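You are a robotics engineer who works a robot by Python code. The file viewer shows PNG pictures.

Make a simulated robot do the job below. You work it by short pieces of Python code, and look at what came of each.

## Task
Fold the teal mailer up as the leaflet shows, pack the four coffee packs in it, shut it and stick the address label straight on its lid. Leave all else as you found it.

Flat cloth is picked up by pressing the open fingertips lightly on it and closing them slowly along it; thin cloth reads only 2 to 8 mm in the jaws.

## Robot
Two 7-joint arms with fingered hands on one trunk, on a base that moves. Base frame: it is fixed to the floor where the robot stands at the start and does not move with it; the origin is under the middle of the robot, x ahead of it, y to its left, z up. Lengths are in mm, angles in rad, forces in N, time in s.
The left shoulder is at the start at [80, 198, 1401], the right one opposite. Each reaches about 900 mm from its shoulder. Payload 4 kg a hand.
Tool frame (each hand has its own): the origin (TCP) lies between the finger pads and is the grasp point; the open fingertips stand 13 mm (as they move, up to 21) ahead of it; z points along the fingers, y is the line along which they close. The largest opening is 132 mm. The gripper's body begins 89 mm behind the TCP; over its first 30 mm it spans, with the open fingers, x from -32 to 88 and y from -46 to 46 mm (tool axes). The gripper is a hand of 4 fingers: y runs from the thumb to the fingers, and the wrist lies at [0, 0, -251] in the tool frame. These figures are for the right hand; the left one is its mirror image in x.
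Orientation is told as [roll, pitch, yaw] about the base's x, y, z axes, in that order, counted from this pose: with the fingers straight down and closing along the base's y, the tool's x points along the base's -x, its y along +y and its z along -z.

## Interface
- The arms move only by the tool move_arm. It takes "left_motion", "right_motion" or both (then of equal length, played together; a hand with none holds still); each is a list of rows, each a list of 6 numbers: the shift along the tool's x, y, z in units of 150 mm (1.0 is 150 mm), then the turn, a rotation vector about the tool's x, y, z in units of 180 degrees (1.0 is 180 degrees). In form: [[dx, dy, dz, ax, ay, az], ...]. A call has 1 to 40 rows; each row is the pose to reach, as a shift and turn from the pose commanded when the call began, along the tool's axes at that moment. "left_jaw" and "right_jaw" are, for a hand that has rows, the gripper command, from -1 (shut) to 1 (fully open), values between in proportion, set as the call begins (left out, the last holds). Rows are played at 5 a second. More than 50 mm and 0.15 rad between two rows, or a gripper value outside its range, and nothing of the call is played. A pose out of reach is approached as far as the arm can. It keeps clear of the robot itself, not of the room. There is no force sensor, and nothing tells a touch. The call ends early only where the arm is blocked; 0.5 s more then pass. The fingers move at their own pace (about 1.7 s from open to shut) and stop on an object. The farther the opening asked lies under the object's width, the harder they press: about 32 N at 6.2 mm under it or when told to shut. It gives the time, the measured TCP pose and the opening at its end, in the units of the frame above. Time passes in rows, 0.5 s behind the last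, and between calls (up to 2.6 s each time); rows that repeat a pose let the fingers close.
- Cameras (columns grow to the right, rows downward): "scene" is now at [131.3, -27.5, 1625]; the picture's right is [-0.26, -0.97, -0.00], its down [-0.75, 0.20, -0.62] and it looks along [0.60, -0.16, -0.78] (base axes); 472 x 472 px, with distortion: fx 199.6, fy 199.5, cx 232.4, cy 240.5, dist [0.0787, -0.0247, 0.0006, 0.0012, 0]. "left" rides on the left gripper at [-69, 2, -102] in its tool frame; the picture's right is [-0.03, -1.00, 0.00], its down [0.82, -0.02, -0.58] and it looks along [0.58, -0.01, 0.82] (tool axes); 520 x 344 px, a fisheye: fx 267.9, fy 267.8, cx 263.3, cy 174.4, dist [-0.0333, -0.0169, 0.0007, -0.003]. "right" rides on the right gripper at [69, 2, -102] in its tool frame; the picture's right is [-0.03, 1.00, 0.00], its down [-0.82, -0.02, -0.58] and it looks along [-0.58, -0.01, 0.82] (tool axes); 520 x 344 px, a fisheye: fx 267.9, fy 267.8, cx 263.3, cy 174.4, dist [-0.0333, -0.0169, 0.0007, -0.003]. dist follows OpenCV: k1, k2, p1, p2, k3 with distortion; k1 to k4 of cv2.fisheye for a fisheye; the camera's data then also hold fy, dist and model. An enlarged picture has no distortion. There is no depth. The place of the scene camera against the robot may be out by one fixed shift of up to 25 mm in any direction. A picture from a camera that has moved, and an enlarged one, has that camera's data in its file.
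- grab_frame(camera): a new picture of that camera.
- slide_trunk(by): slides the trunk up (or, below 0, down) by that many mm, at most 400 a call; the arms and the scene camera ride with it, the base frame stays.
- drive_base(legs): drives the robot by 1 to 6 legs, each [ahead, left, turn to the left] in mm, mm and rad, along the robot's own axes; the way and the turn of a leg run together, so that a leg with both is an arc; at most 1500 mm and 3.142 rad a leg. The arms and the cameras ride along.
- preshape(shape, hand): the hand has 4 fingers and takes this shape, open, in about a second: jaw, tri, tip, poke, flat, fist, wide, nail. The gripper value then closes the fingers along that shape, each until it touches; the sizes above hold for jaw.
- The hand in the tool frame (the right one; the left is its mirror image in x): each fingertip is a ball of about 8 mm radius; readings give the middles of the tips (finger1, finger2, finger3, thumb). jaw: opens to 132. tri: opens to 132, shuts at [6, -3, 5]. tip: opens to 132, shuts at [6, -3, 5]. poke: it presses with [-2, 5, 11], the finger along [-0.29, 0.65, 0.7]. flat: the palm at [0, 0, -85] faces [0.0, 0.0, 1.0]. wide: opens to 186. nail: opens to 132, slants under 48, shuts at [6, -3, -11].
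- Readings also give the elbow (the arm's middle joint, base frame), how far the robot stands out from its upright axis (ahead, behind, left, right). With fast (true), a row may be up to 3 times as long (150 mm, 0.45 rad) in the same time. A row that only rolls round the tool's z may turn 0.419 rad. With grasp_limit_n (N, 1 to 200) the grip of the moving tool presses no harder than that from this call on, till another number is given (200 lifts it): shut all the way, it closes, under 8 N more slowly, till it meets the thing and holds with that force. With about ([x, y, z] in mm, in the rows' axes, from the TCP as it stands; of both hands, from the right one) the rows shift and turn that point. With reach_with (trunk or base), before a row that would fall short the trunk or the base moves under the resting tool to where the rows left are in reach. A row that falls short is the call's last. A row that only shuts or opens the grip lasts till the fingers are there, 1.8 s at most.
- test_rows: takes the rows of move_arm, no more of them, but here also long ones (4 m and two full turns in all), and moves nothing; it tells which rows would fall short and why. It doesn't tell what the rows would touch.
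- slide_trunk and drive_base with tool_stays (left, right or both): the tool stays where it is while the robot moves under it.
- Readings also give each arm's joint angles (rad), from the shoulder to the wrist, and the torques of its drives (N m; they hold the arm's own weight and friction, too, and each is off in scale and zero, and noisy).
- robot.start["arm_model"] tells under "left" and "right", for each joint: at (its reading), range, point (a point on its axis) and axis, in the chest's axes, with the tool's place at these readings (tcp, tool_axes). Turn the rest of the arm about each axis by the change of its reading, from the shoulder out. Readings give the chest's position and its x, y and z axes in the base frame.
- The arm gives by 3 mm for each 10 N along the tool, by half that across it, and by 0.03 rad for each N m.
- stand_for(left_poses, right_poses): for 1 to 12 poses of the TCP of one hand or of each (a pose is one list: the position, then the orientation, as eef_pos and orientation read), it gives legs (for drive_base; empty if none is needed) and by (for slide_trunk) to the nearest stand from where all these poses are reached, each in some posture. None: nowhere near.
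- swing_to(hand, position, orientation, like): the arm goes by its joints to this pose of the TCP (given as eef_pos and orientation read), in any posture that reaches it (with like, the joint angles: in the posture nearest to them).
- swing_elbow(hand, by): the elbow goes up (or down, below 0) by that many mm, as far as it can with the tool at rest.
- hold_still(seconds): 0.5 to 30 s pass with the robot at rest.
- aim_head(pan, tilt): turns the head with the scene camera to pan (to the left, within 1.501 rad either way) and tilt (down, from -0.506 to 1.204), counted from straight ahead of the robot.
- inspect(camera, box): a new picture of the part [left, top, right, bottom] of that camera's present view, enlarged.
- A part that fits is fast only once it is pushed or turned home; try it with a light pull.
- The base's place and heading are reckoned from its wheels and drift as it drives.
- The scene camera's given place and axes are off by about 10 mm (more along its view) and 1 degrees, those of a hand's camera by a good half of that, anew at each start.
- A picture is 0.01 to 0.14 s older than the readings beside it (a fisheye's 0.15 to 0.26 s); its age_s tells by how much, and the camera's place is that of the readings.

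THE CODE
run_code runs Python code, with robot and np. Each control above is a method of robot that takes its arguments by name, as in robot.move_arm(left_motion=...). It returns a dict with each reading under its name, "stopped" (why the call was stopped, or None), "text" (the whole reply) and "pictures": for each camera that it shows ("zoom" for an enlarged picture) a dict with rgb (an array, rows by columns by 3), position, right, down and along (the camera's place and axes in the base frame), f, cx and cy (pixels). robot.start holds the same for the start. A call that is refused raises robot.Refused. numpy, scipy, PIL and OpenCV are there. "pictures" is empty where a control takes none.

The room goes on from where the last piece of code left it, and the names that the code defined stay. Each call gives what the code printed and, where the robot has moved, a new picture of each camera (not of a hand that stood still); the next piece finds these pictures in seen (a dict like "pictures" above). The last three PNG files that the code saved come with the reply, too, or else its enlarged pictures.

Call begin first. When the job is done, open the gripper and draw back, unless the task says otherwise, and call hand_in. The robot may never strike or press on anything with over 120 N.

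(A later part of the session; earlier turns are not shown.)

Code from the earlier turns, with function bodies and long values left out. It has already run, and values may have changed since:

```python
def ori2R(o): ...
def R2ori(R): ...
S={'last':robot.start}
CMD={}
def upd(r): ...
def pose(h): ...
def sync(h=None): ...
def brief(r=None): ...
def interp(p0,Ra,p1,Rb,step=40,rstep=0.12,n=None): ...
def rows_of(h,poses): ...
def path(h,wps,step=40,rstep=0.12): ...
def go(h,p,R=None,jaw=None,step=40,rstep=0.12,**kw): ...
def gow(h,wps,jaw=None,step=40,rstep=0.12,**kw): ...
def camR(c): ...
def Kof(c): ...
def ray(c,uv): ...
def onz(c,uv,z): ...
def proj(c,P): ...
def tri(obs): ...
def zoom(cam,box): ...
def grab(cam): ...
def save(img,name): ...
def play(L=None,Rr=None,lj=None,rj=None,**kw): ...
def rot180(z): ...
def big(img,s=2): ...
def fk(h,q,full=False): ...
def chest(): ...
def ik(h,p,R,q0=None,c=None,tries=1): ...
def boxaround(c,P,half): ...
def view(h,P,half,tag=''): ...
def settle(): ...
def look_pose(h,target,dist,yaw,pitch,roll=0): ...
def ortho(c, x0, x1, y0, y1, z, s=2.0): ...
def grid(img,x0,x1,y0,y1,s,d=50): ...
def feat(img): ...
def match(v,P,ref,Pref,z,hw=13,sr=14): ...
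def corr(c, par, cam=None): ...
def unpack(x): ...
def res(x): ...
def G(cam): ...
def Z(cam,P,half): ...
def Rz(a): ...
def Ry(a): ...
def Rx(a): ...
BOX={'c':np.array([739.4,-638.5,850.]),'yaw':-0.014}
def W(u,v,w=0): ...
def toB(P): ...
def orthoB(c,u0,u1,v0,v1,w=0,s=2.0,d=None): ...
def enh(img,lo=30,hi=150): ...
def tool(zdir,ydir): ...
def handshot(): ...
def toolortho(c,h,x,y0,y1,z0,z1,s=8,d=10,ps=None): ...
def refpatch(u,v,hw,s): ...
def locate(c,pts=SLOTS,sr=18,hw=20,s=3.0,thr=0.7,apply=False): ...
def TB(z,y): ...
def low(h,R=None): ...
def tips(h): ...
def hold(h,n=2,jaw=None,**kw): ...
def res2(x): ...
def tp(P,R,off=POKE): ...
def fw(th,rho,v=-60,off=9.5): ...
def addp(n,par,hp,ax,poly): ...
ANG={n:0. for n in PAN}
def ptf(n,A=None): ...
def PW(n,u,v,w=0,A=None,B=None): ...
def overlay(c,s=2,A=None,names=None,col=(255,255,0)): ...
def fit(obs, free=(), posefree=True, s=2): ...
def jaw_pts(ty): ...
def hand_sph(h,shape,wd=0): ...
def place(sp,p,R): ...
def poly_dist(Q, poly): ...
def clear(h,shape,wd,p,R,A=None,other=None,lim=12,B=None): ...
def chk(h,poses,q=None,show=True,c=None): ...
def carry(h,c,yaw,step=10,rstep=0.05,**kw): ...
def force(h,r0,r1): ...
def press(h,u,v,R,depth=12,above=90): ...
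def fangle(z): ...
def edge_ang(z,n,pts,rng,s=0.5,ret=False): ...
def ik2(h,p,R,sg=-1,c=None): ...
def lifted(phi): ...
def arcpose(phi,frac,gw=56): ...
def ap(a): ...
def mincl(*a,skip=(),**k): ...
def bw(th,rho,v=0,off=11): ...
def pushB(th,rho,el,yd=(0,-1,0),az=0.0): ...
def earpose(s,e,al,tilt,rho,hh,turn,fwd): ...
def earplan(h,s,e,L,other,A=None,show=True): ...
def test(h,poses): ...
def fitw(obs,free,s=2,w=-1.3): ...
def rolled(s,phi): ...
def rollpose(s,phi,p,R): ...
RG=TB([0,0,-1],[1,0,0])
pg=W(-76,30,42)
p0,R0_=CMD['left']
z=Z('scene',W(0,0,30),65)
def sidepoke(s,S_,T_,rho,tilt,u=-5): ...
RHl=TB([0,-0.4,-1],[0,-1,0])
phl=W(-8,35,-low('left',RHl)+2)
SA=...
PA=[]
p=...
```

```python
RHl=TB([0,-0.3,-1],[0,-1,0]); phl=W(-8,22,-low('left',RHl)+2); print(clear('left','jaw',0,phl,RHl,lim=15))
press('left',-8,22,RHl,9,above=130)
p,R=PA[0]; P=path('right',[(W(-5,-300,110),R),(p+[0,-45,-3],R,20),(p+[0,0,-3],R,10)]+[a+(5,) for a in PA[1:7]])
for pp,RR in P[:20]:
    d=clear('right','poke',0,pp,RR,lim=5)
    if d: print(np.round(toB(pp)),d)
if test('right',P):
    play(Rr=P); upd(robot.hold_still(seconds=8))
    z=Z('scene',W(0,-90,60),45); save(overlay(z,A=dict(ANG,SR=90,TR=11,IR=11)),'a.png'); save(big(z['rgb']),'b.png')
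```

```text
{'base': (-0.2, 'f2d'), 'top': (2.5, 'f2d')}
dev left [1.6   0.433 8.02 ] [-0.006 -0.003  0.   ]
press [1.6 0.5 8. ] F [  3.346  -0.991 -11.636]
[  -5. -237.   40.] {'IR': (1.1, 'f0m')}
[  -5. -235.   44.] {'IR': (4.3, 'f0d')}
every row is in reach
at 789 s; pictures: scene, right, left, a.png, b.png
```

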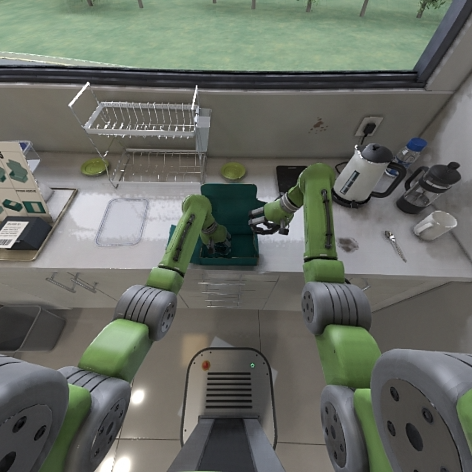

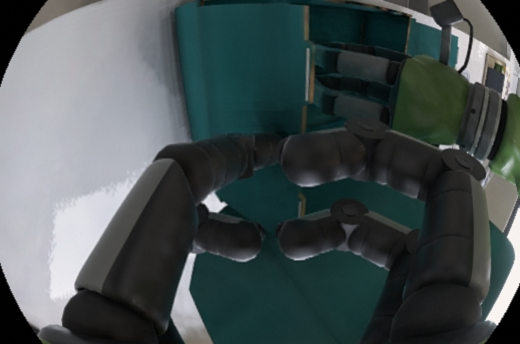

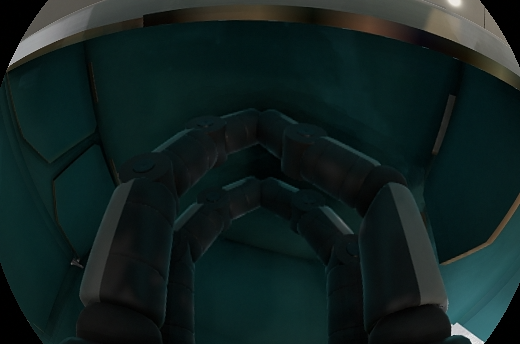

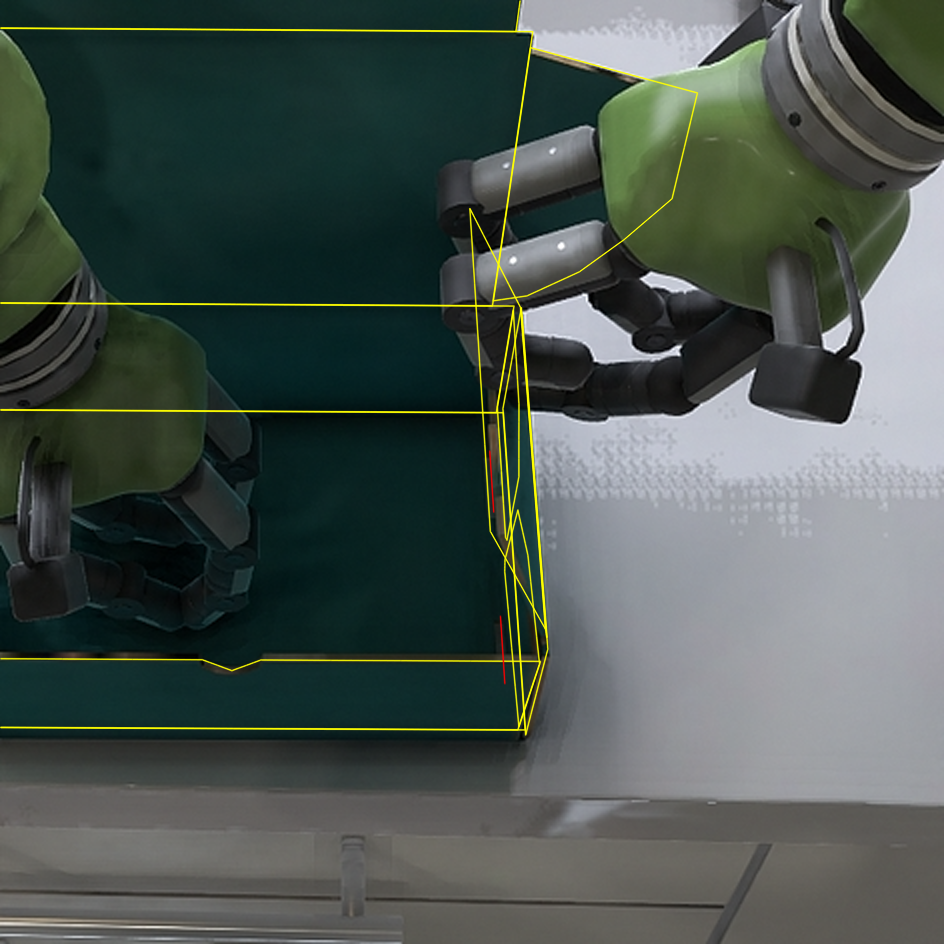

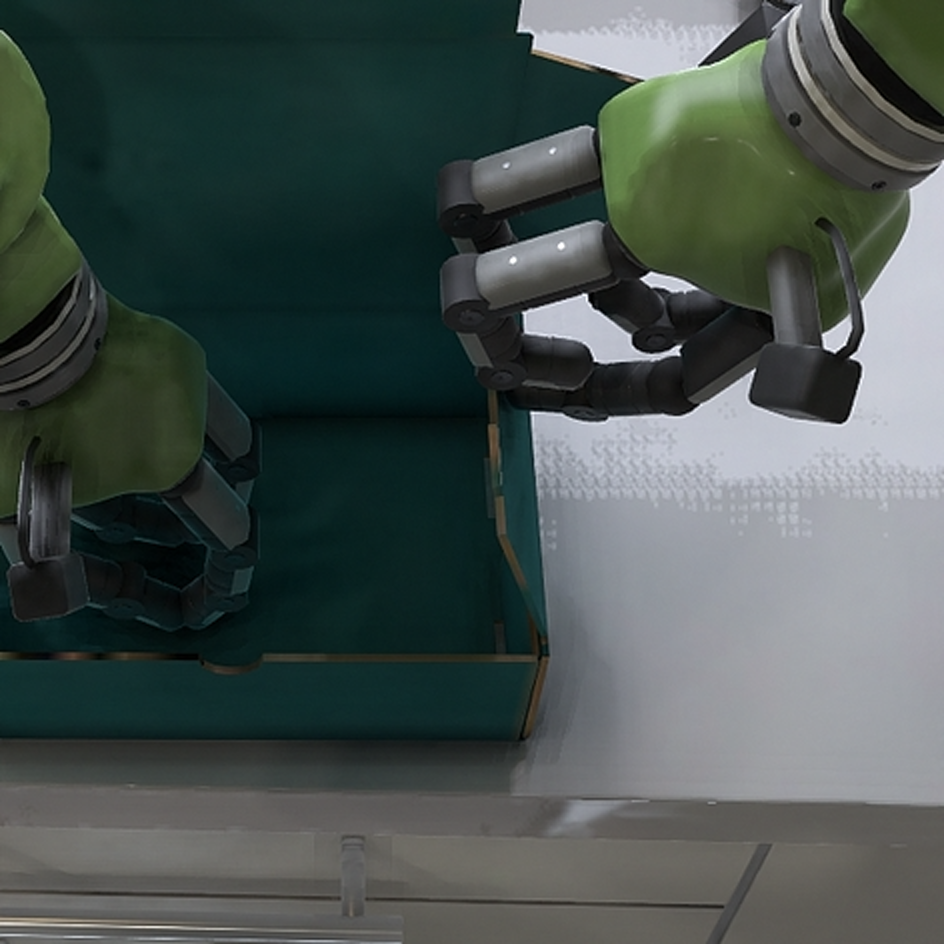

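```python
PA=[]
for a in [(90,18,52,0.5),(90,26,51,0.5),(90,34,50,0.45),(90,41,50,0.4),(90,48,50,0.4)]:
    (p,R),A=sidepoke(-1,*a); PA.append((p,R)); print(a,np.round(toB(p)),clear('right','poke',0,p,R,A,('left','jaw',0,phl,RHl),lim=9))
r0=settle()
gow('right',[a+(4,) for a in PA[:3]]); r1=upd(robot.hold_still(seconds=3)); print(force('right',r0,r1))
z=Z('scene',W(0,-90,50),40); save(overlay(z,A=dict(ANG,SR=90,TR=34,IR=34),names=['SR','TR','IR','F']),'a.png')
zl=G('left'); save(enh(big(zl['rgb']),0,110),'b.png')
```

```text
(90, 18, 52, 0.5) [ -5. -87. 126.] {'IR': (0.1, 'f3d')}
(90, 26, 51, 0.5) [ -5. -74. 118.] {'IR': (0.1, 'f3d')}
(90, 34, 50, 0.45) [ -5. -65. 106.] {'IR': (0.1, 'f3d')}
(90, 41, 50, 0.4) [ -5. -58.  95.] {'IR': (0.1, 'f3d'), 'hand': (32.9, 'f0p', 'body')}
(90, 48, 50, 0.4) [ -5. -55.  82.] {'IR': (0.1, 'f3d'), 'hand': (25.6, 'f0p', 'body')}
[ 0.245 -1.358 -1.642]
at 796 s; pictures: scene, right, a.png, b.png
```

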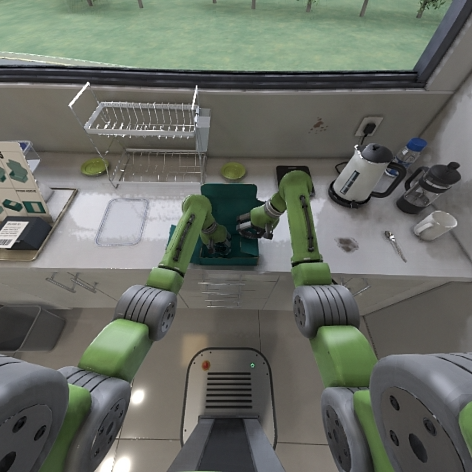

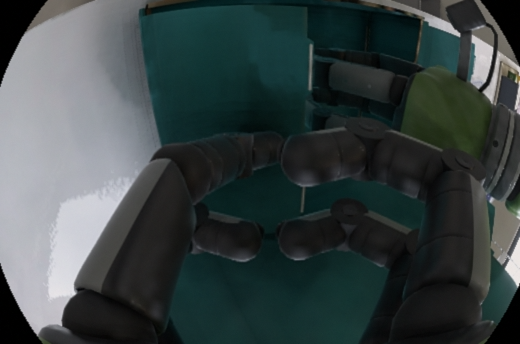

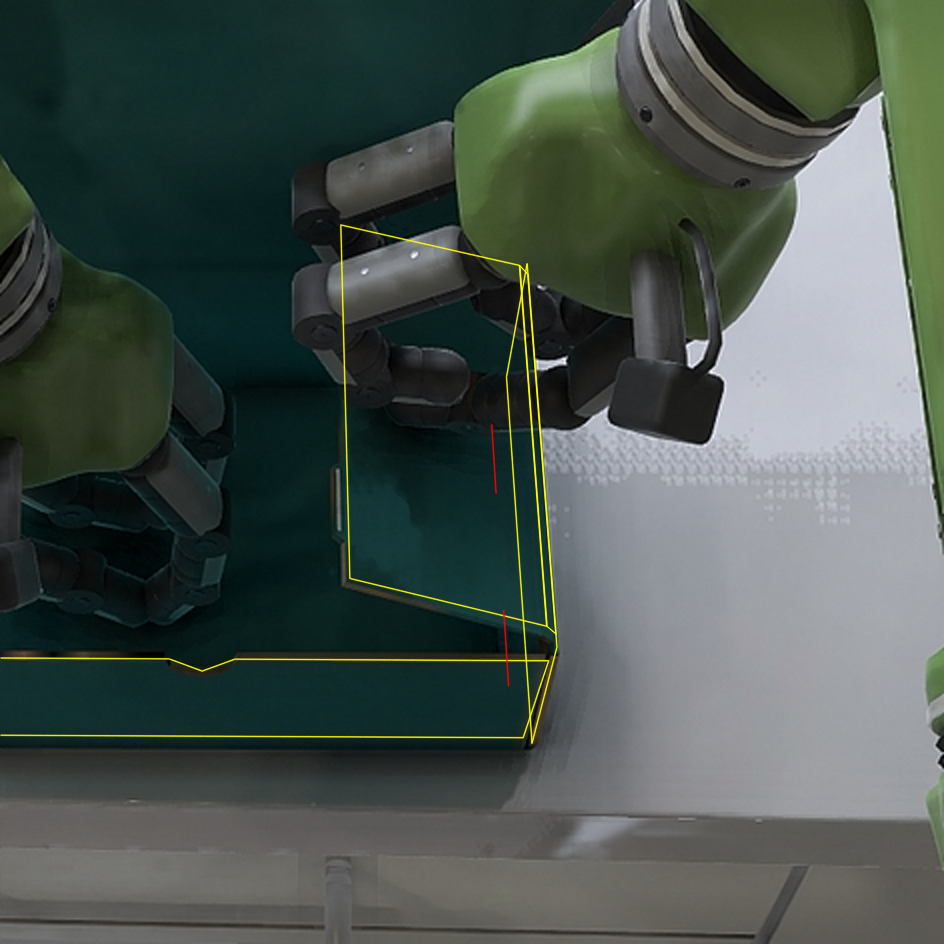

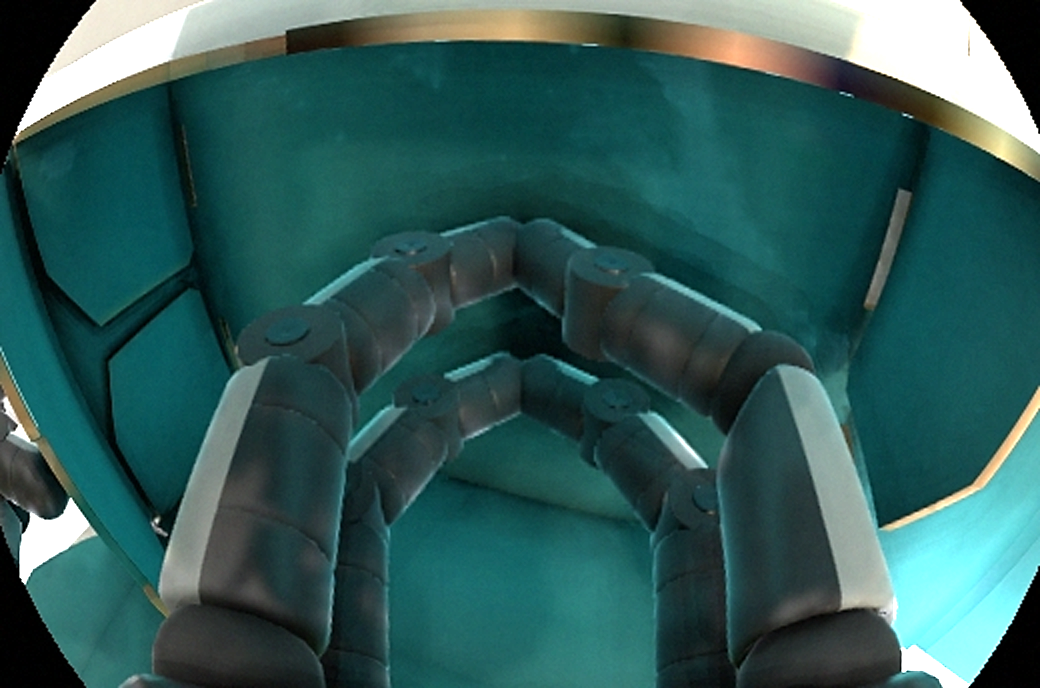

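```python
gow('right',[a+(4,) for a in PA[3:]]); r1=upd(robot.hold_still(seconds=14)); print(force('right',r0,r1))
z=Z('scene',W(0,-90,50),40); save(overlay(z,A=dict(ANG,SR=90,TR=48,IR=48),names=['SR','TR','IR','F']),'a.png')
gow('right',[PA[2]+(6,),PA[1]+(6,),PA[0]+(6,),(W(-5,-125,150),None,10),(W(-5,-220,170),None,25)]); settle()
ANG.update(SR=70,TR=27,IR=27)
z=Z('scene',W(0,-90,50),40); save(overlay(z,names=['SR','TR','IR','F']),'b.png')
```

```text
[ 0.262 -2.478  0.06 ]
at 817 s; pictures: scene, right, a.png, b.png
```

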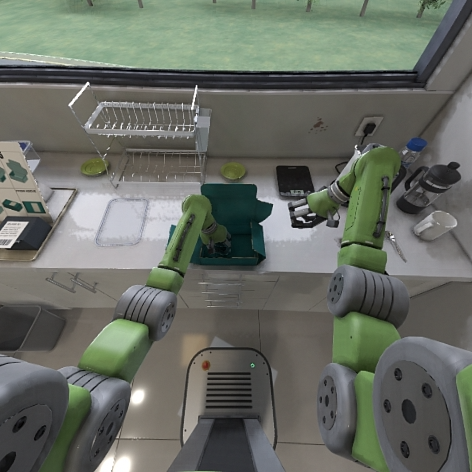

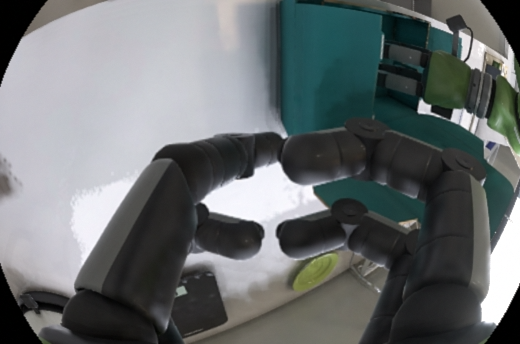

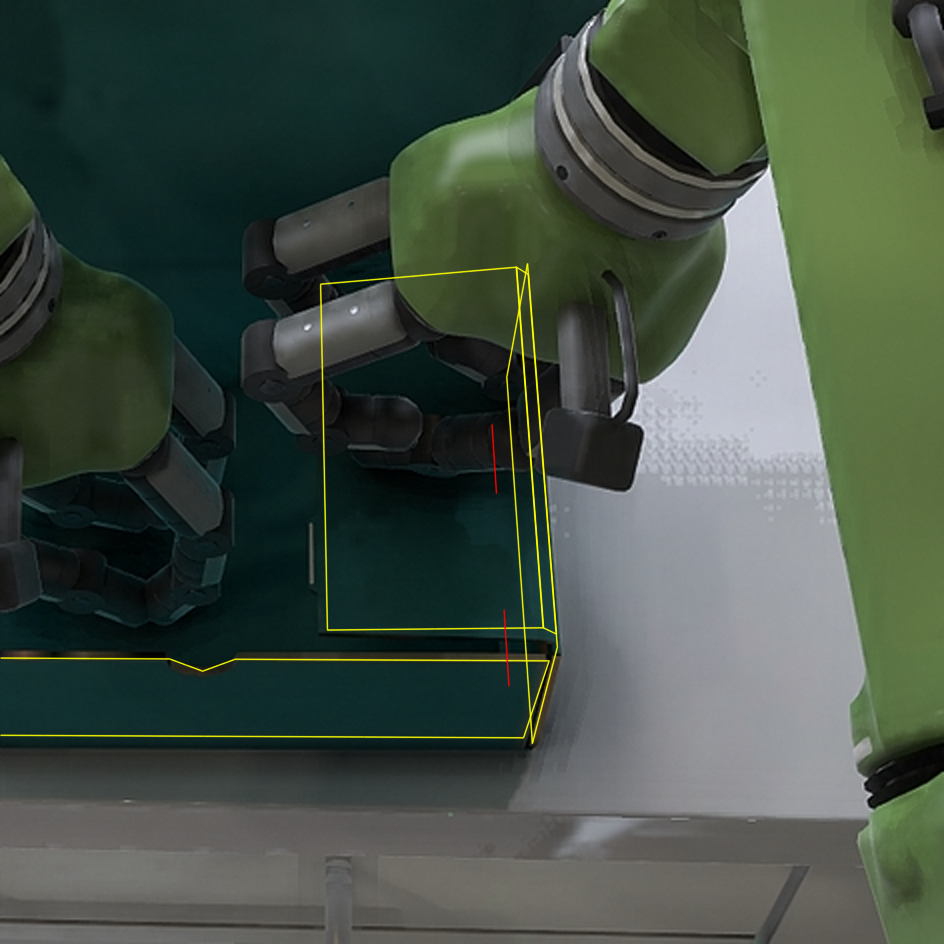

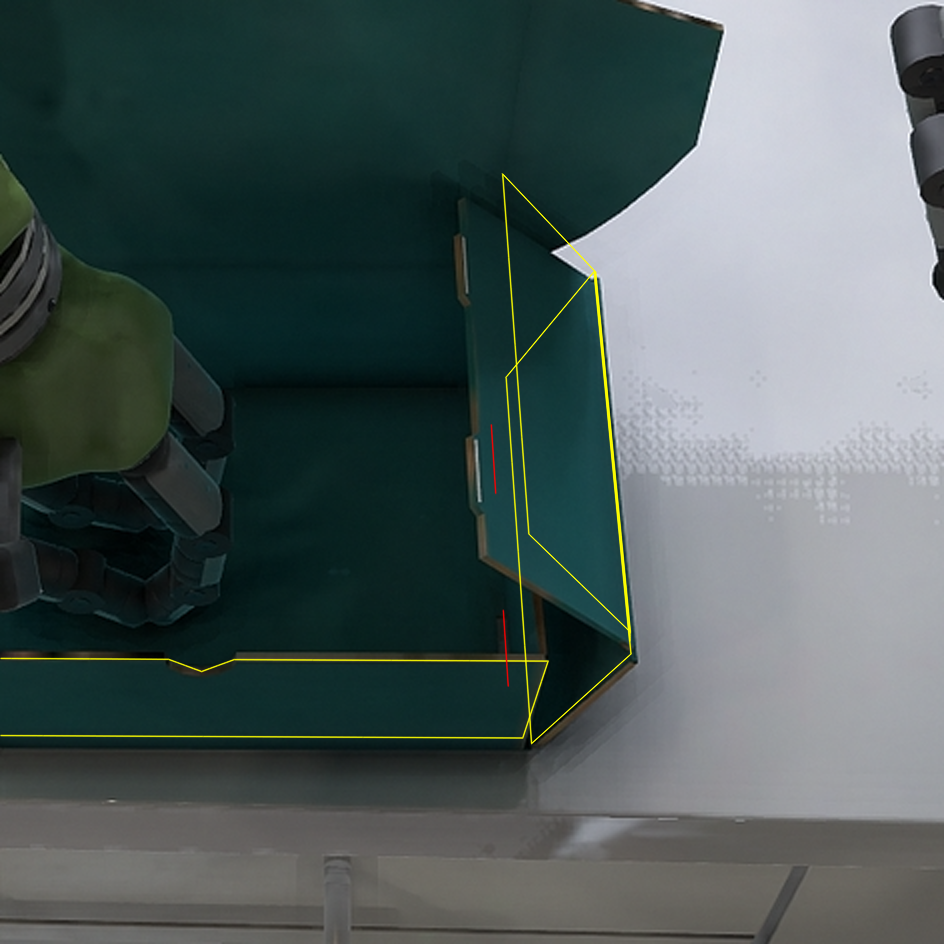

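```python
ANG.update(SR=69.5,TR=35,IR=35)
fitw([(z,(483,557),'IR',-66,-249),(z,(463,200),'IR',66,-249),(z,(634,660),'SR',-73,-177)],['SR','IR'])
upd(robot.preshape(shape='jaw',hand='right')); hold('right',7,-0.25); settle(); sync('right'); print(S['last']['right_grip_width'],S['last']['right_fingertips'])
def jawpose(s,vo,wo,tilt,D,u=-3):
    # outside fingertips at |v|=vo, height wo
    t=np.radians(tilt); R=TB([0,-s*np.sin(t),-np.cos(t)],[0,-s*np.cos(t),np.sin(t)])
    return W(u,s*vo,wo)-R@np.array([0,-D/2,5]),R
D=64
JP=[(165,75,42),(145,45,42),(135,40,42),(127,40,41),(119.5,40,40),(119.5,40,30),(119.5,40,20),(119.5,40,10),(119.5,40,0)]
PJ=[jawpose(-1,*a,D) for a in JP]
for a,(p,R) in zip(JP,PJ): print(a,np.round(toB(p+R@[0,D/2,5])),clear('right','jaw',D-15,p,R,None,('left','jaw',0,phl,RHl),lim=6))
chk('right',PJ)
```

```text
[-0.3 -1.2 -1.1 -1.2  2.7 -2.4] {'SR': np.float64(68.5), 'IR': np.float64(36.8)}
49.6 [[18.1, 31.5, 4.7], [-17.6, 32.8, 4.4], [-18.9, -31.7, 4.7], [17.5, -32.6, 5.5]]
(165, 75, 42) [  -3. -117.  118.] {}
(145, 45, 42) [ -3. -97.  88.] {'IR': (-6.4, 'f0d')}
(135, 40, 42) [ -3. -87.  83.] {'SR': (-0.6, 'f2d'), 'IR': (-9.0, 'f0m')}
(127, 40, 41) [ -3. -79.  82.] {'SR': (-8.0, 'f2d'), 'IR': (-9.0, 'f0m')}
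(119.5, 40, 40) [ -3. -70.  81.] {'eFR': (5.1, 'f3d'), 'eBR': (3.7, 'f2d'), 'SR': (-8.0, 'f2d'), 'IR': (-5.0, 'f0m')}
(119.5, 40, 30) [ -3. -64.  72.] {'eFR': (5.1, 'f3d'), 'eBR': (3.7, 'f2d'), 'SR': (-8.0, 'f2d'), 'TR': (4.1, 'f2m'), 'IR': (3.1, 'f0m')}
(119.5, 40, 20) [ -3. -59.  62.] {'eFR': (5.1, 'f3d'), 'eBR': (3.7, 'f2d'), 'SR': (-8.0, 'f2d'), 'TR': (-0.7, 'f2m'), 'IR': (4.2, 'f2m'), 'hand': (33.2, 'f0m', 'f0p')}
(119.5, 40, 10) [ -3. -56.  51.] {'eFR': (5.1, 'f3d'), 'eBR': (3.7, 'f2d'), 'SR': (-8.0, 'f2d'), 'TR': (-5.6, 'f2m'), 'IR': (-1.8, 'f2m'), 'hand': (23.9, 'f0m', 'f0p')}
(119.5, 40, 0) [ -3. -56.  40.] {'eFR': (5.1, 'f3d'), 'eBR': (3.7, 'f2d'), 'SR': (-9.0, 'f2m'), 'TR': (-9.0, 'f2m'), 'IR': (-7.7, 'f2m'), 'hand': (18.0, 'f0m', 'f0p')}
right [(0.0, 0.48), (0.0, 0.53), (0.0, 0.54), (0.0, 0.56), (0.0, 0.56), (0.0, 0.52), (0.0, 0.51), (0.0, 0.52), (0.0, 0.55)] [-0.235 -0.054  1.111  0.664  0.738 -2.136 -0.596]
at 822 s; pictures: scene, right
```

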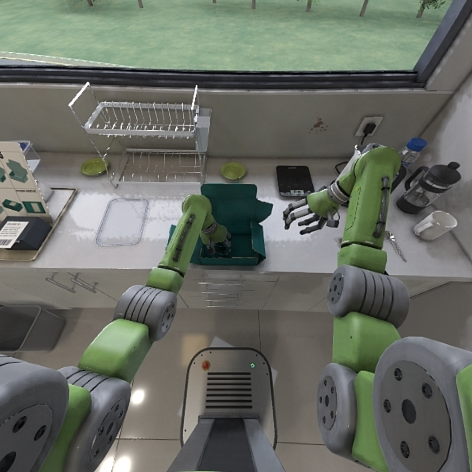

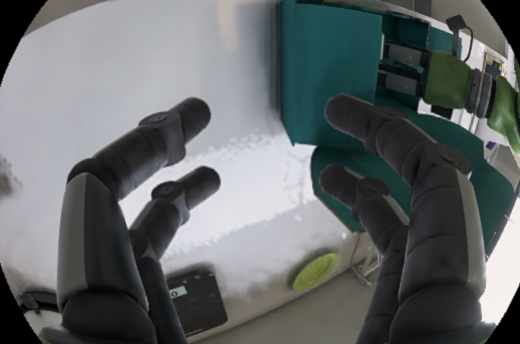

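```python
JP=[(175,70,58),(150,44,58),(135,42,58),(127,42,58),(119.5,42,56),(119.5,41,45),(119.5,40,35),(119.5,40,25)]
PJ=[jawpose(-1,*a,D) for a in JP]; chk('right',PJ)
print([clear('right','jaw',D-15,*PJ[i],None,('left','jaw',0,phl,RHl),lim=6) for i in(0,1)])
gow('right',[(PJ[0][0]+[0,-30,30],PJ[0][1],25),PJ[0]+(15,),PJ[1]+(8,)]); r0=settle()
gow('right',[a+(3,) for a in PJ[2:]],rstep=0.04); r1=upd(robot.hold_still(seconds=4)); print(force('right',r0,r1),toB(tips('right')))
z=Z('scene',W(0,-90,50),40); save(overlay(z,A=dict(ANG,SR=90,TR=55,IR=55),names=['SR','TR','IR','F']),'a.png')
zl=G('left'); save(enh(big(zl['rgb']),0,110),'b.png')
```

```text
right [(0.0, 0.33), (0.0, 0.38), (0.0, 0.4), (0.0, 0.41), (0.0, 0.44), (0.0, 0.54), (0.0, 0.55), (0.0, 0.52)] [ 0.008 -0.119  1.136  0.688  1.155 -2.095 -0.805]
[{}, {'IR': (1.2, 'f0d')}]
[-0.73  -1.968 -0.734] [[ -21.633  -60.98    67.159]
 [  13.967  -60.566   67.494]
 [  15.288 -121.379   39.854]
 [ -20.92  -120.563   38.772]]
at 835 s; pictures: scene, right, a.png, b.png
```

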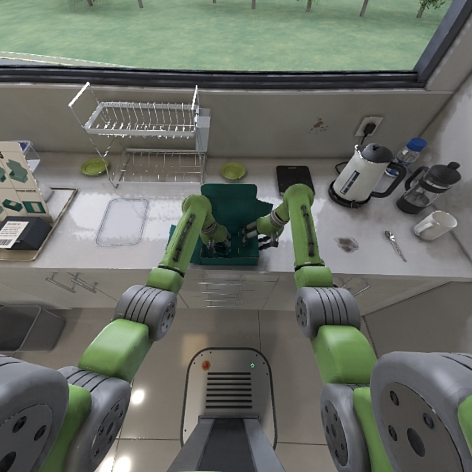

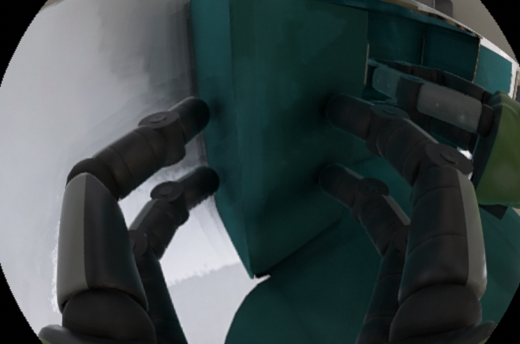

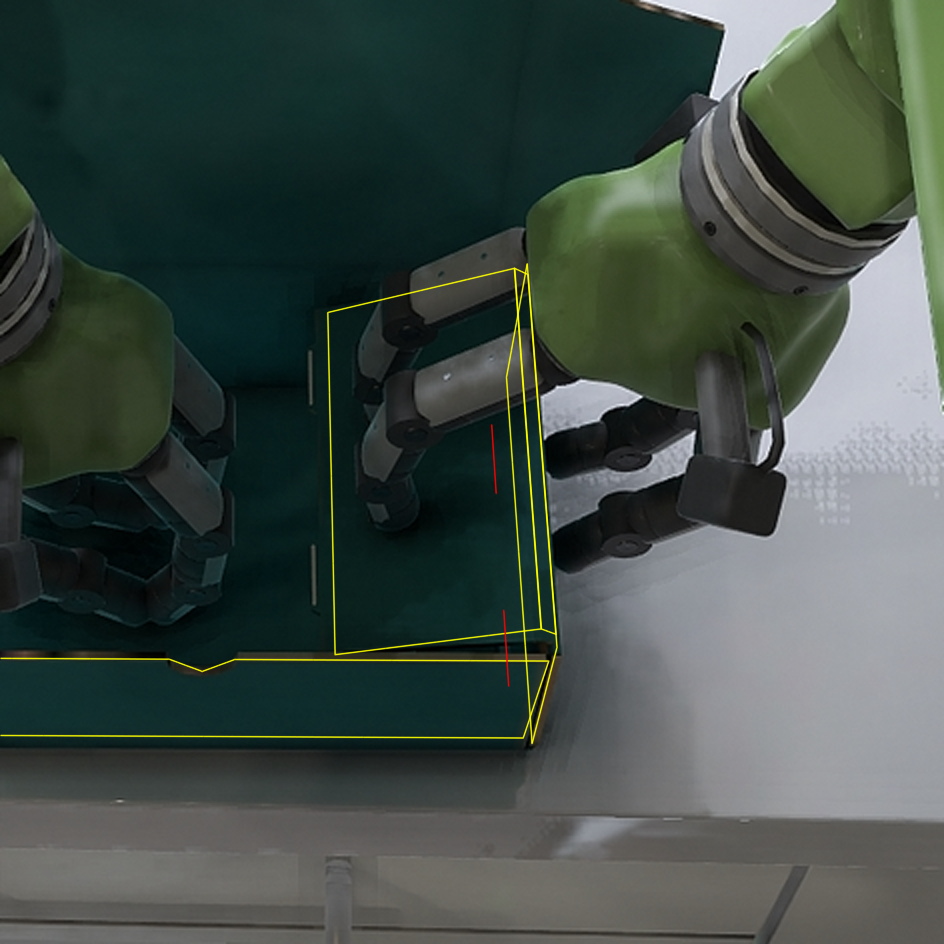

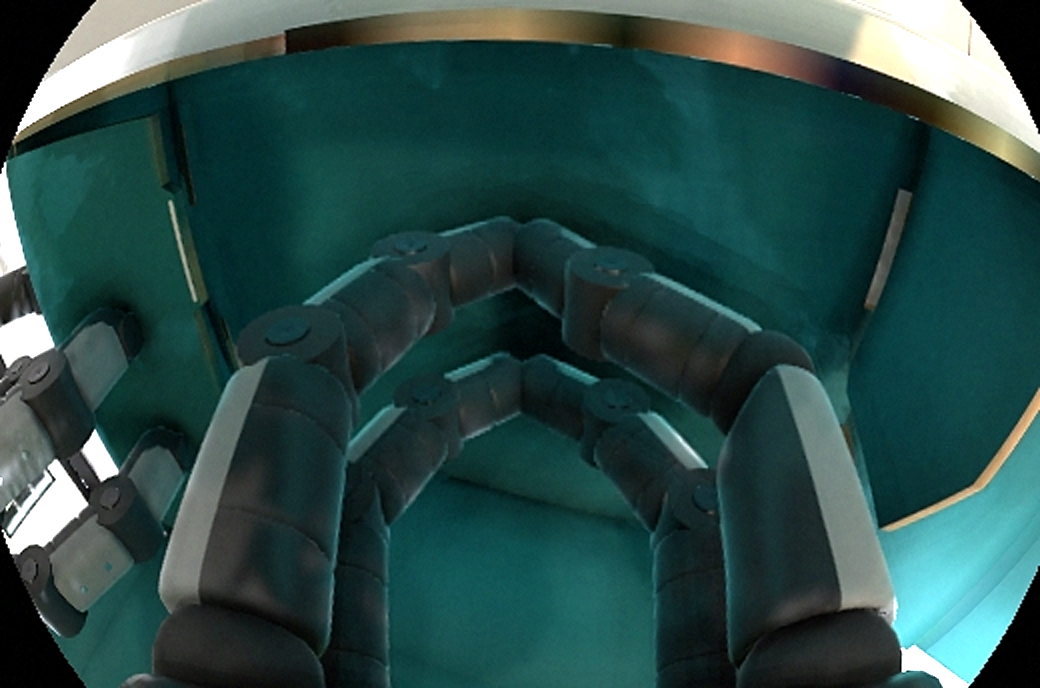

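```python
gow('right',[jawpose(-1,119,40,t,64)+(3,) for t in(15,5,0)],rstep=0.04); upd(robot.hold_still(seconds=3))
for Dn,wo in((56,37),(48,33),(41,30)):
    p,R=jawpose(-1,119,wo,0,Dn); go('right',p,R,step=3); r=hold('right',3,(Dn-15)/66-1,grasp_limit_n=25); upd(robot.hold_still(seconds=2)); print(r['right_grip_width'],np.round(toB(tips('right'))[:,1],1))
z=Z('scene',W(0,-90,50),40); save(enh(big(z['rgb']),0,150),'a.png')
zl=Z('left',W(-30,-95,10),70); save(enh(big(zl['rgb']),0,110),'b.png')
```

```text
38.2 [ -61.7  -62.5 -119.1 -120.5]
32.2 [ -69.7  -69.6 -119.9 -118.6]
24.5 [ -76.7  -76.9 -119.5 -118.7]
at 854 s; pictures: scene, right, a.png, b.png
```

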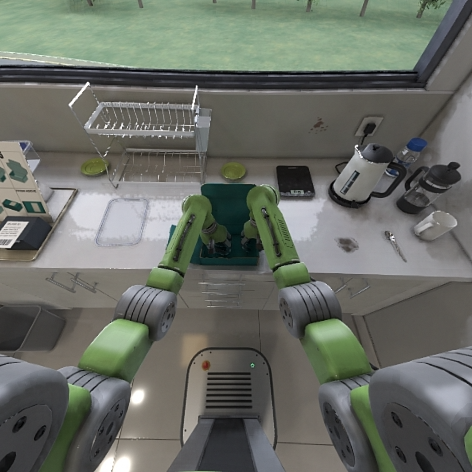

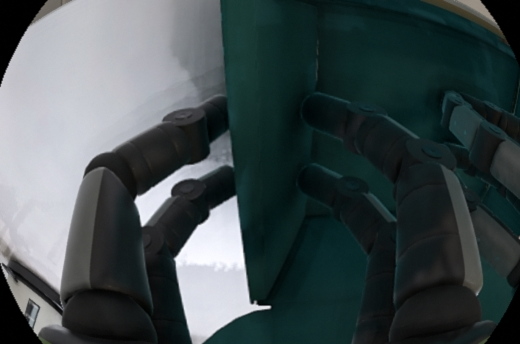

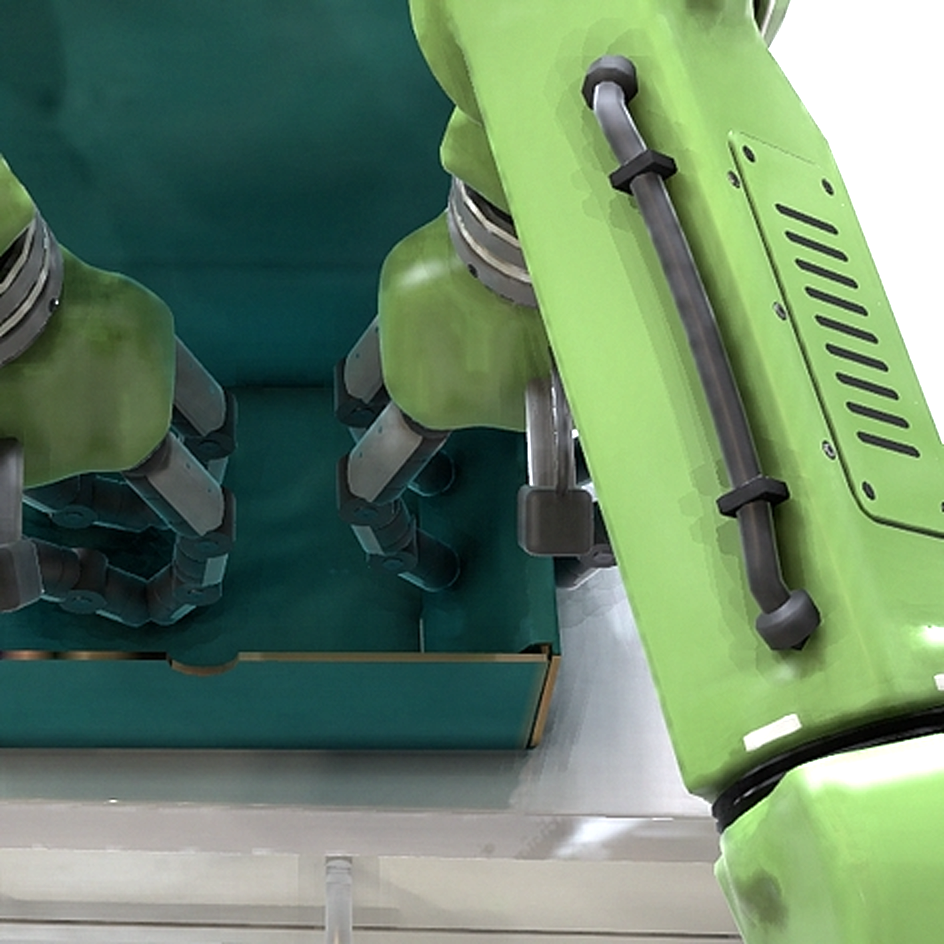

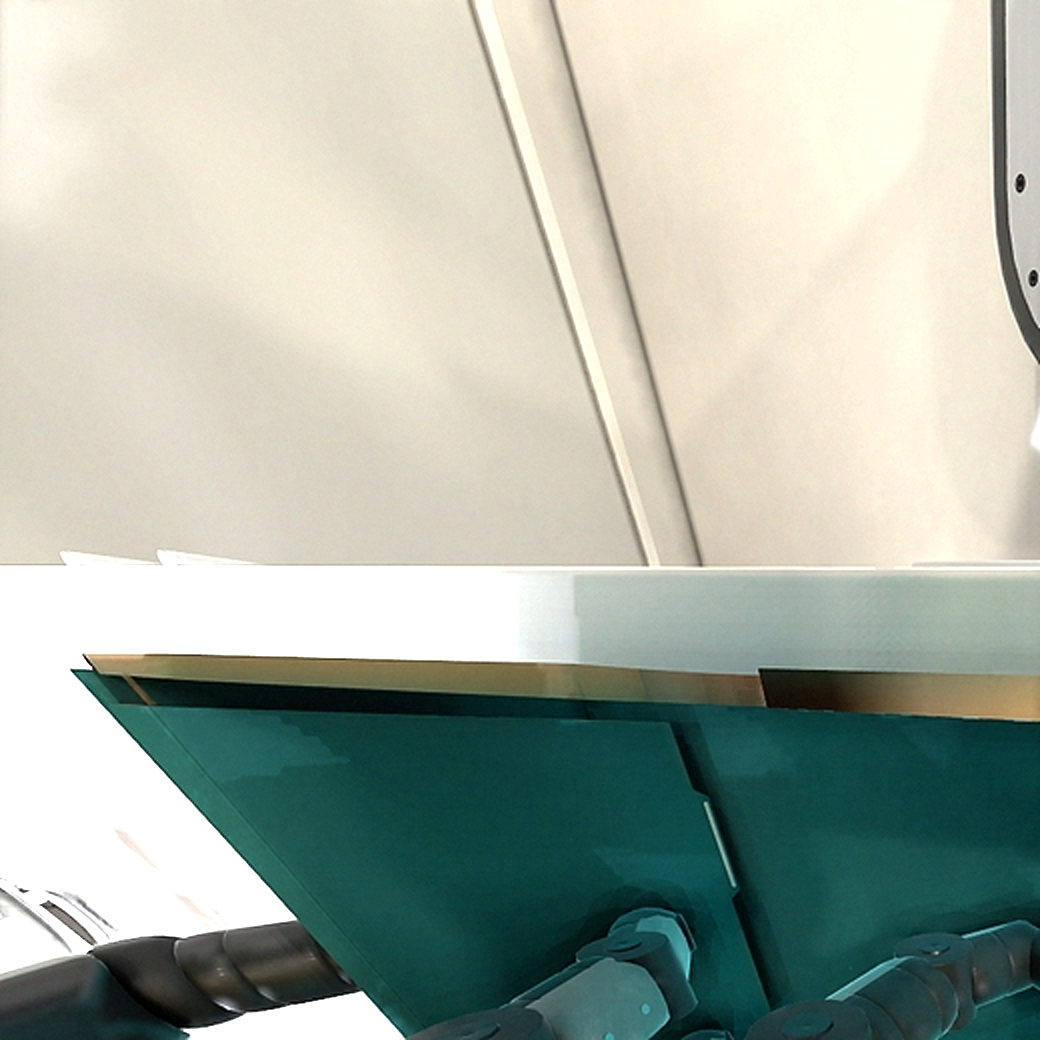

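```python
for Dn,wo in((35,26),(30,24),(25,23)):
    p,R=jawpose(-1,119,wo,0,max(Dn,27)); go('right',p,R,step=3); r=hold('right',3,(Dn-15)/66-1); upd(robot.hold_still(seconds=2)); print(r['right_grip_width'],np.round(toB(tips('right'))[:,1],1))
zl=Z('left',W(-38,-95,0),45); save(enh(big(zl['rgb']),0,110),'a.png')
r=hold('right',4,-1); upd(robot.hold_still(seconds=10)); print(r['right_grip_width'],np.round(toB(tips('right'))[:,1],1))
zl=Z('left',W(-38,-95,0),45); save(enh(big(zl['rgb']),0,110),'b.png')
```

```text
19.9 [ -83.9  -83.6 -120.  -119.8]
14.8 [ -89.1  -88.9 -119.7 -120.2]
11.0 [ -95.9  -95.1 -115.5 -116.3]
11.6 [ -96.8  -96.3 -115.1 -115. ]
at 878 s; pictures: scene, right, a.png, b.png
```

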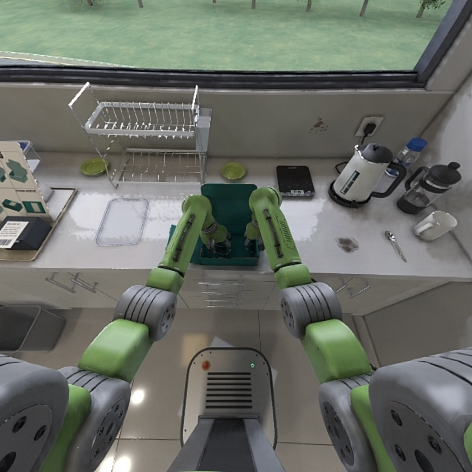

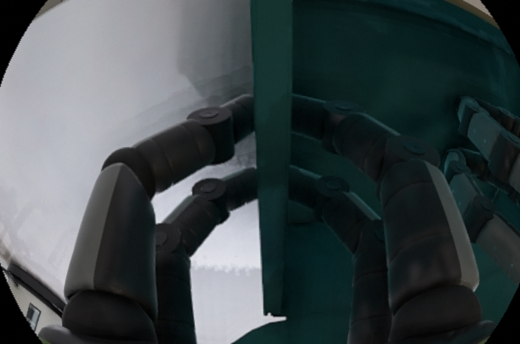

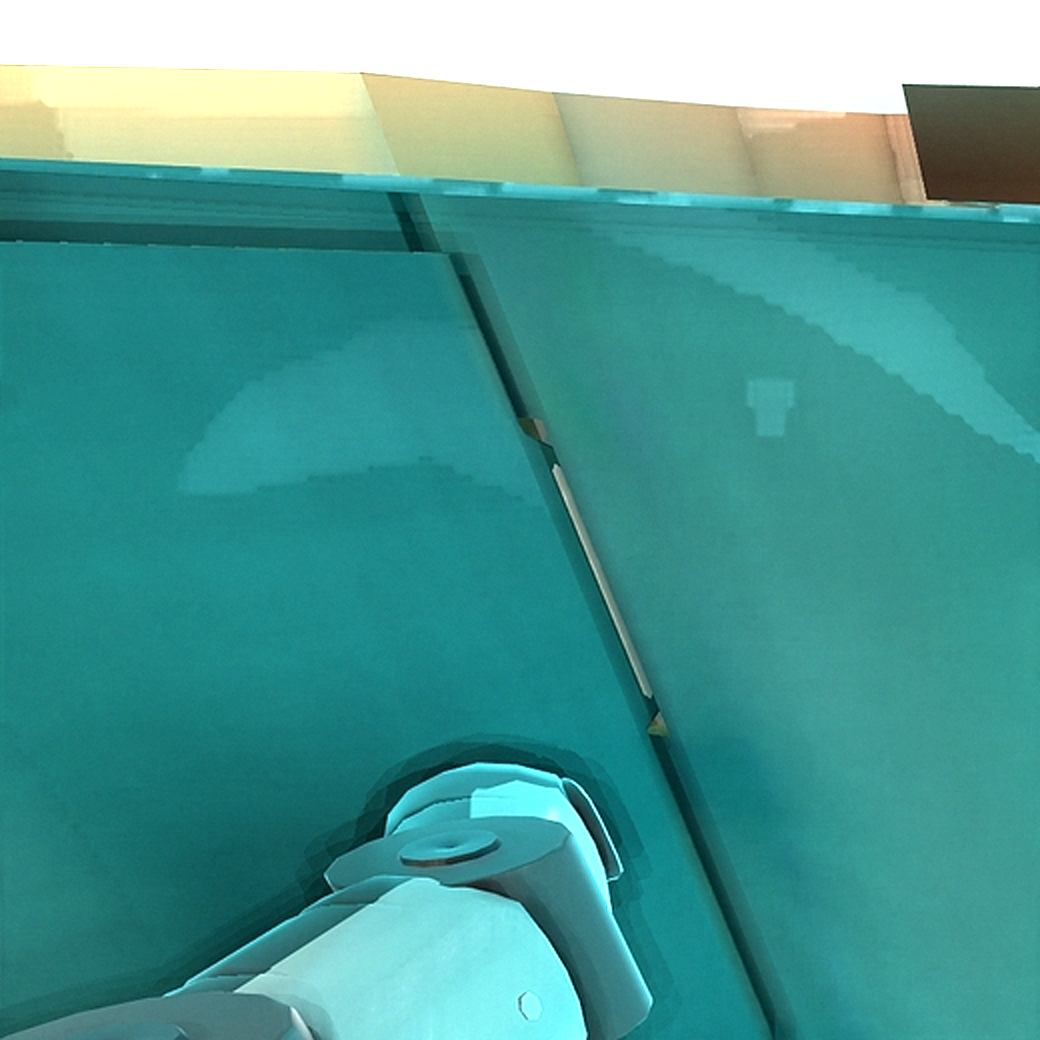

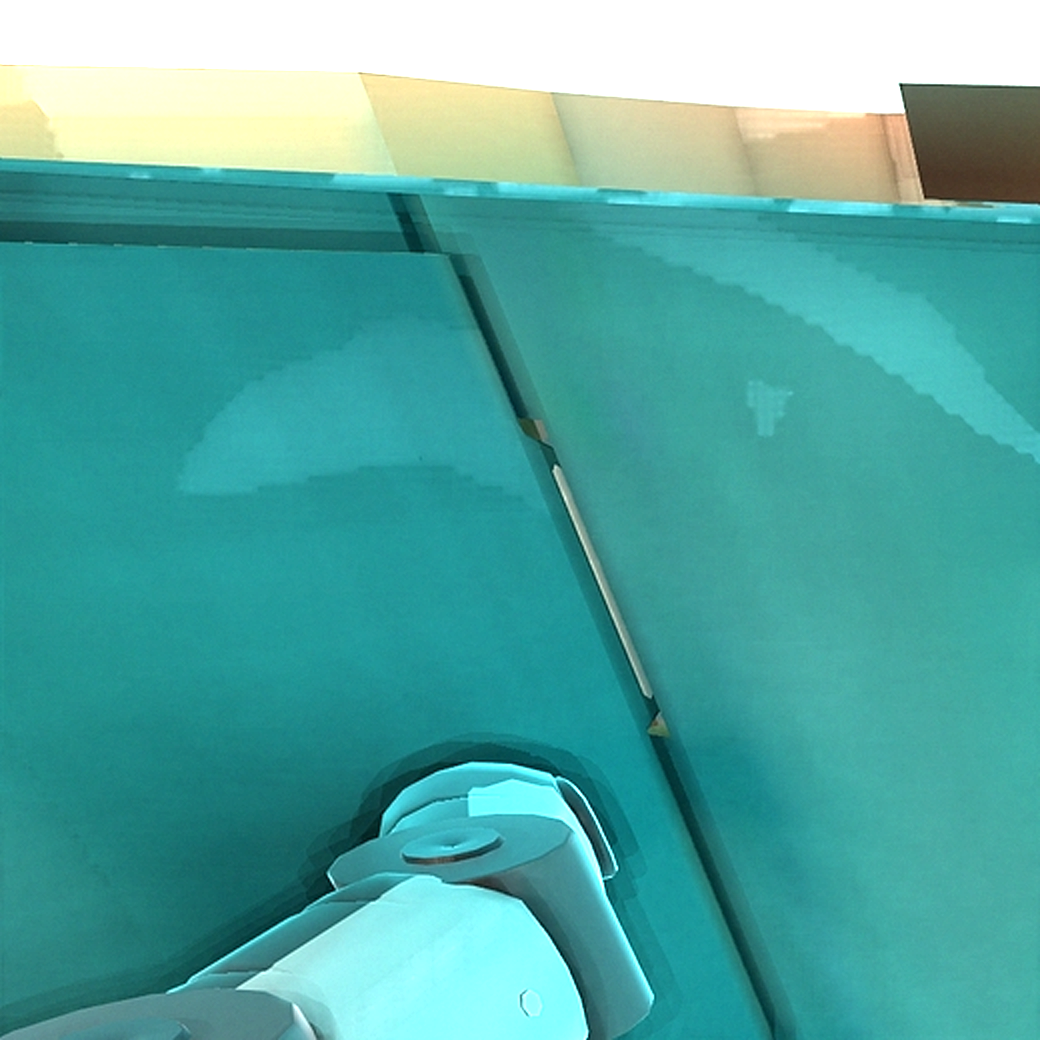

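```python
for wd in(20,34):
    r=hold('right',4,wd/66-1); upd(robot.hold_still(seconds=3))
zl=Z('left',W(-38,-95,0),45); save(enh(big(zl['rgb']),0,110),'a.png')
zr=G('right'); save(enh(big(zr['rgb']),0,150),'b.png')
```

```text
at 888 s; pictures: scene, right, a.png, b.png
```

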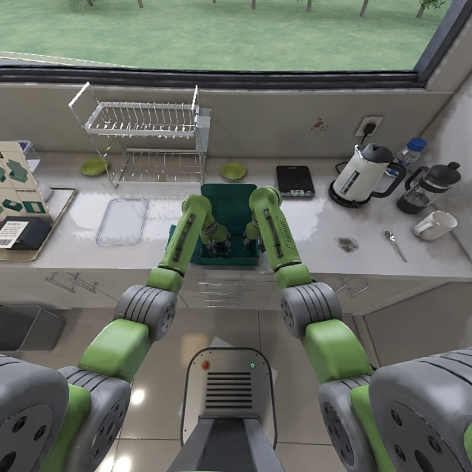

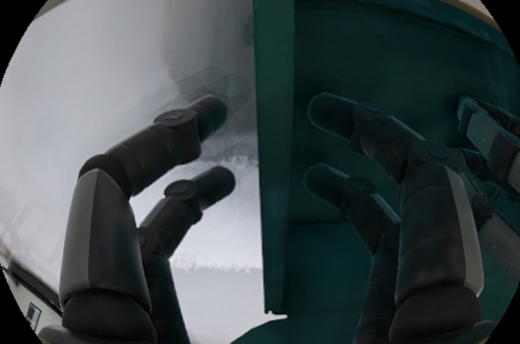

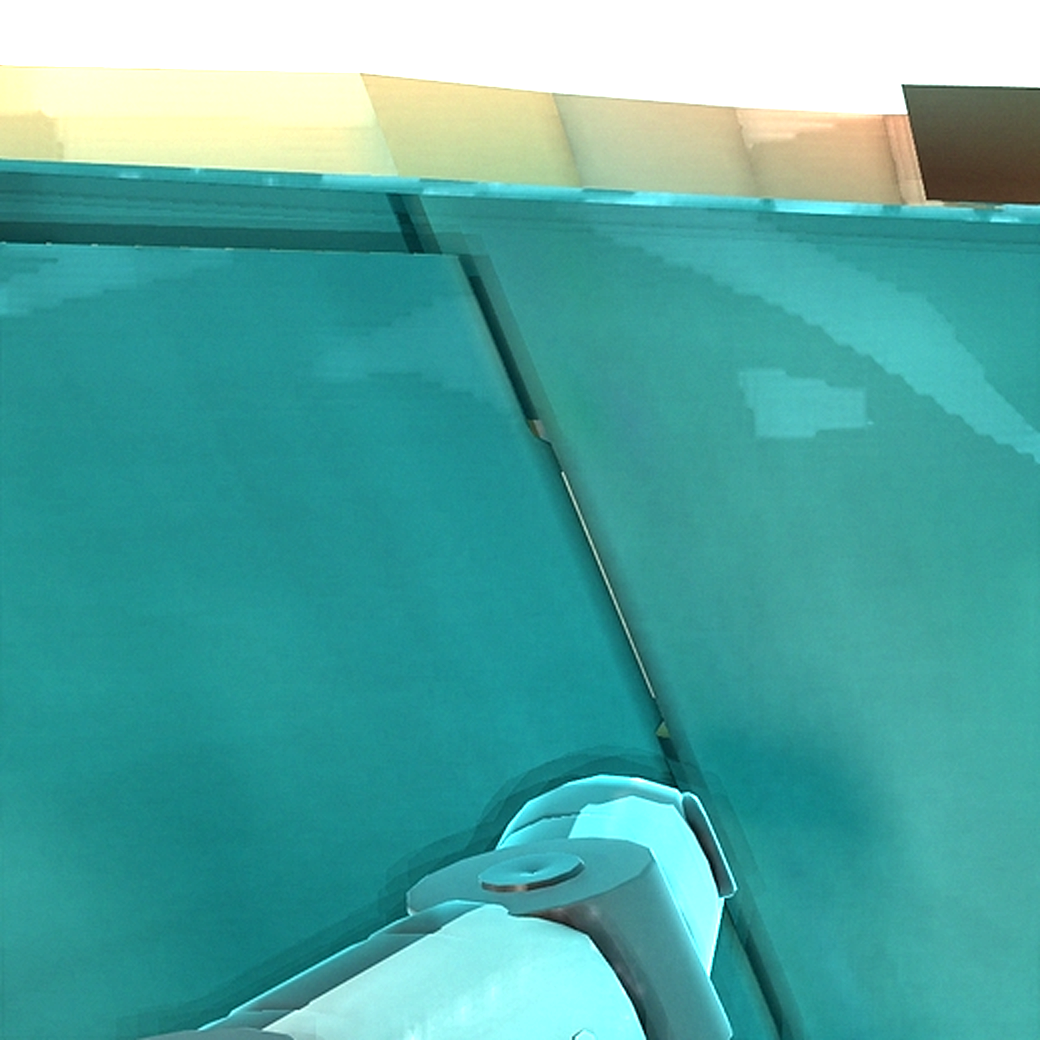

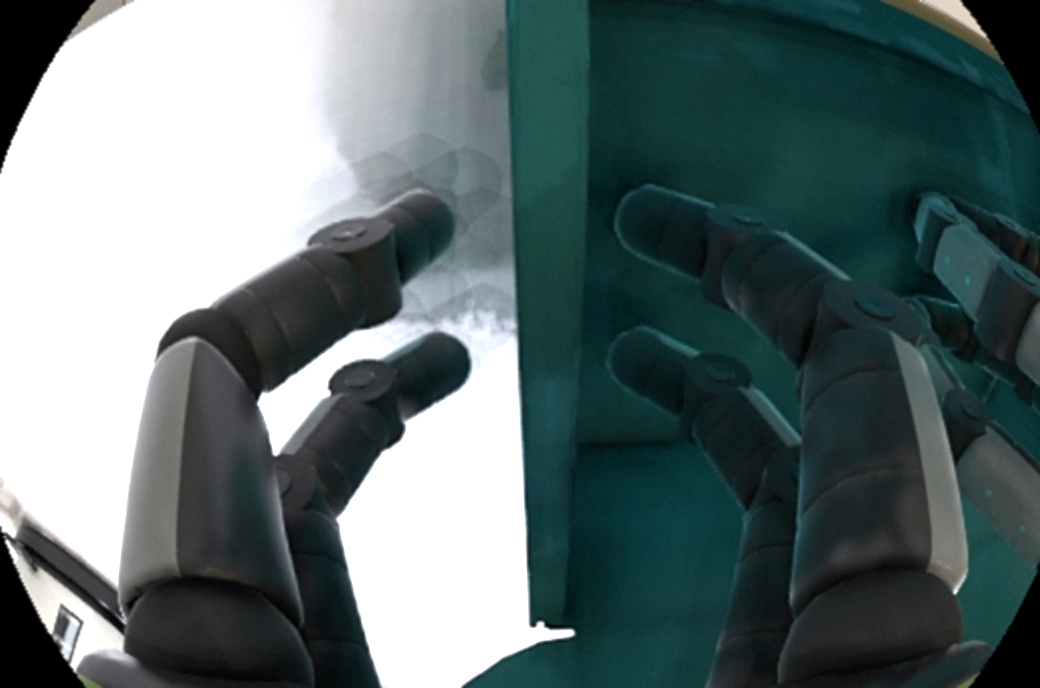

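```python
ANG.update(SR=90,TR=90,IR=90,eFR=90,eBR=90)
p,R=CMD['right']; go('right',p+[0,0,90],step=12); go('right',p+[0,-60,120]); hold('right',2,-1)
p,R=CMD['left']; gow('left',[(p+[0,0,40],R,8),(p+[-5,10,130],R,25),(W(-10,260,160),R)])
upd(robot.preshape(shape='poke',hand='left')); settle(); sync()
z=Z('scene',W(0,0,30),60); save(overlay(z),'a.png')
RHr=TB([0,0.3,-1],[0,1,0]); phr=W(-8,-22,-low('right',RHr)+2); print(clear('right','jaw',0,phr,RHr,lim=15))
```

```text
{'base': (1.0, 'f2d'), 'top': (3.7, 'f2d')}
at 899 s; pictures: scene, right, left, a.png
```

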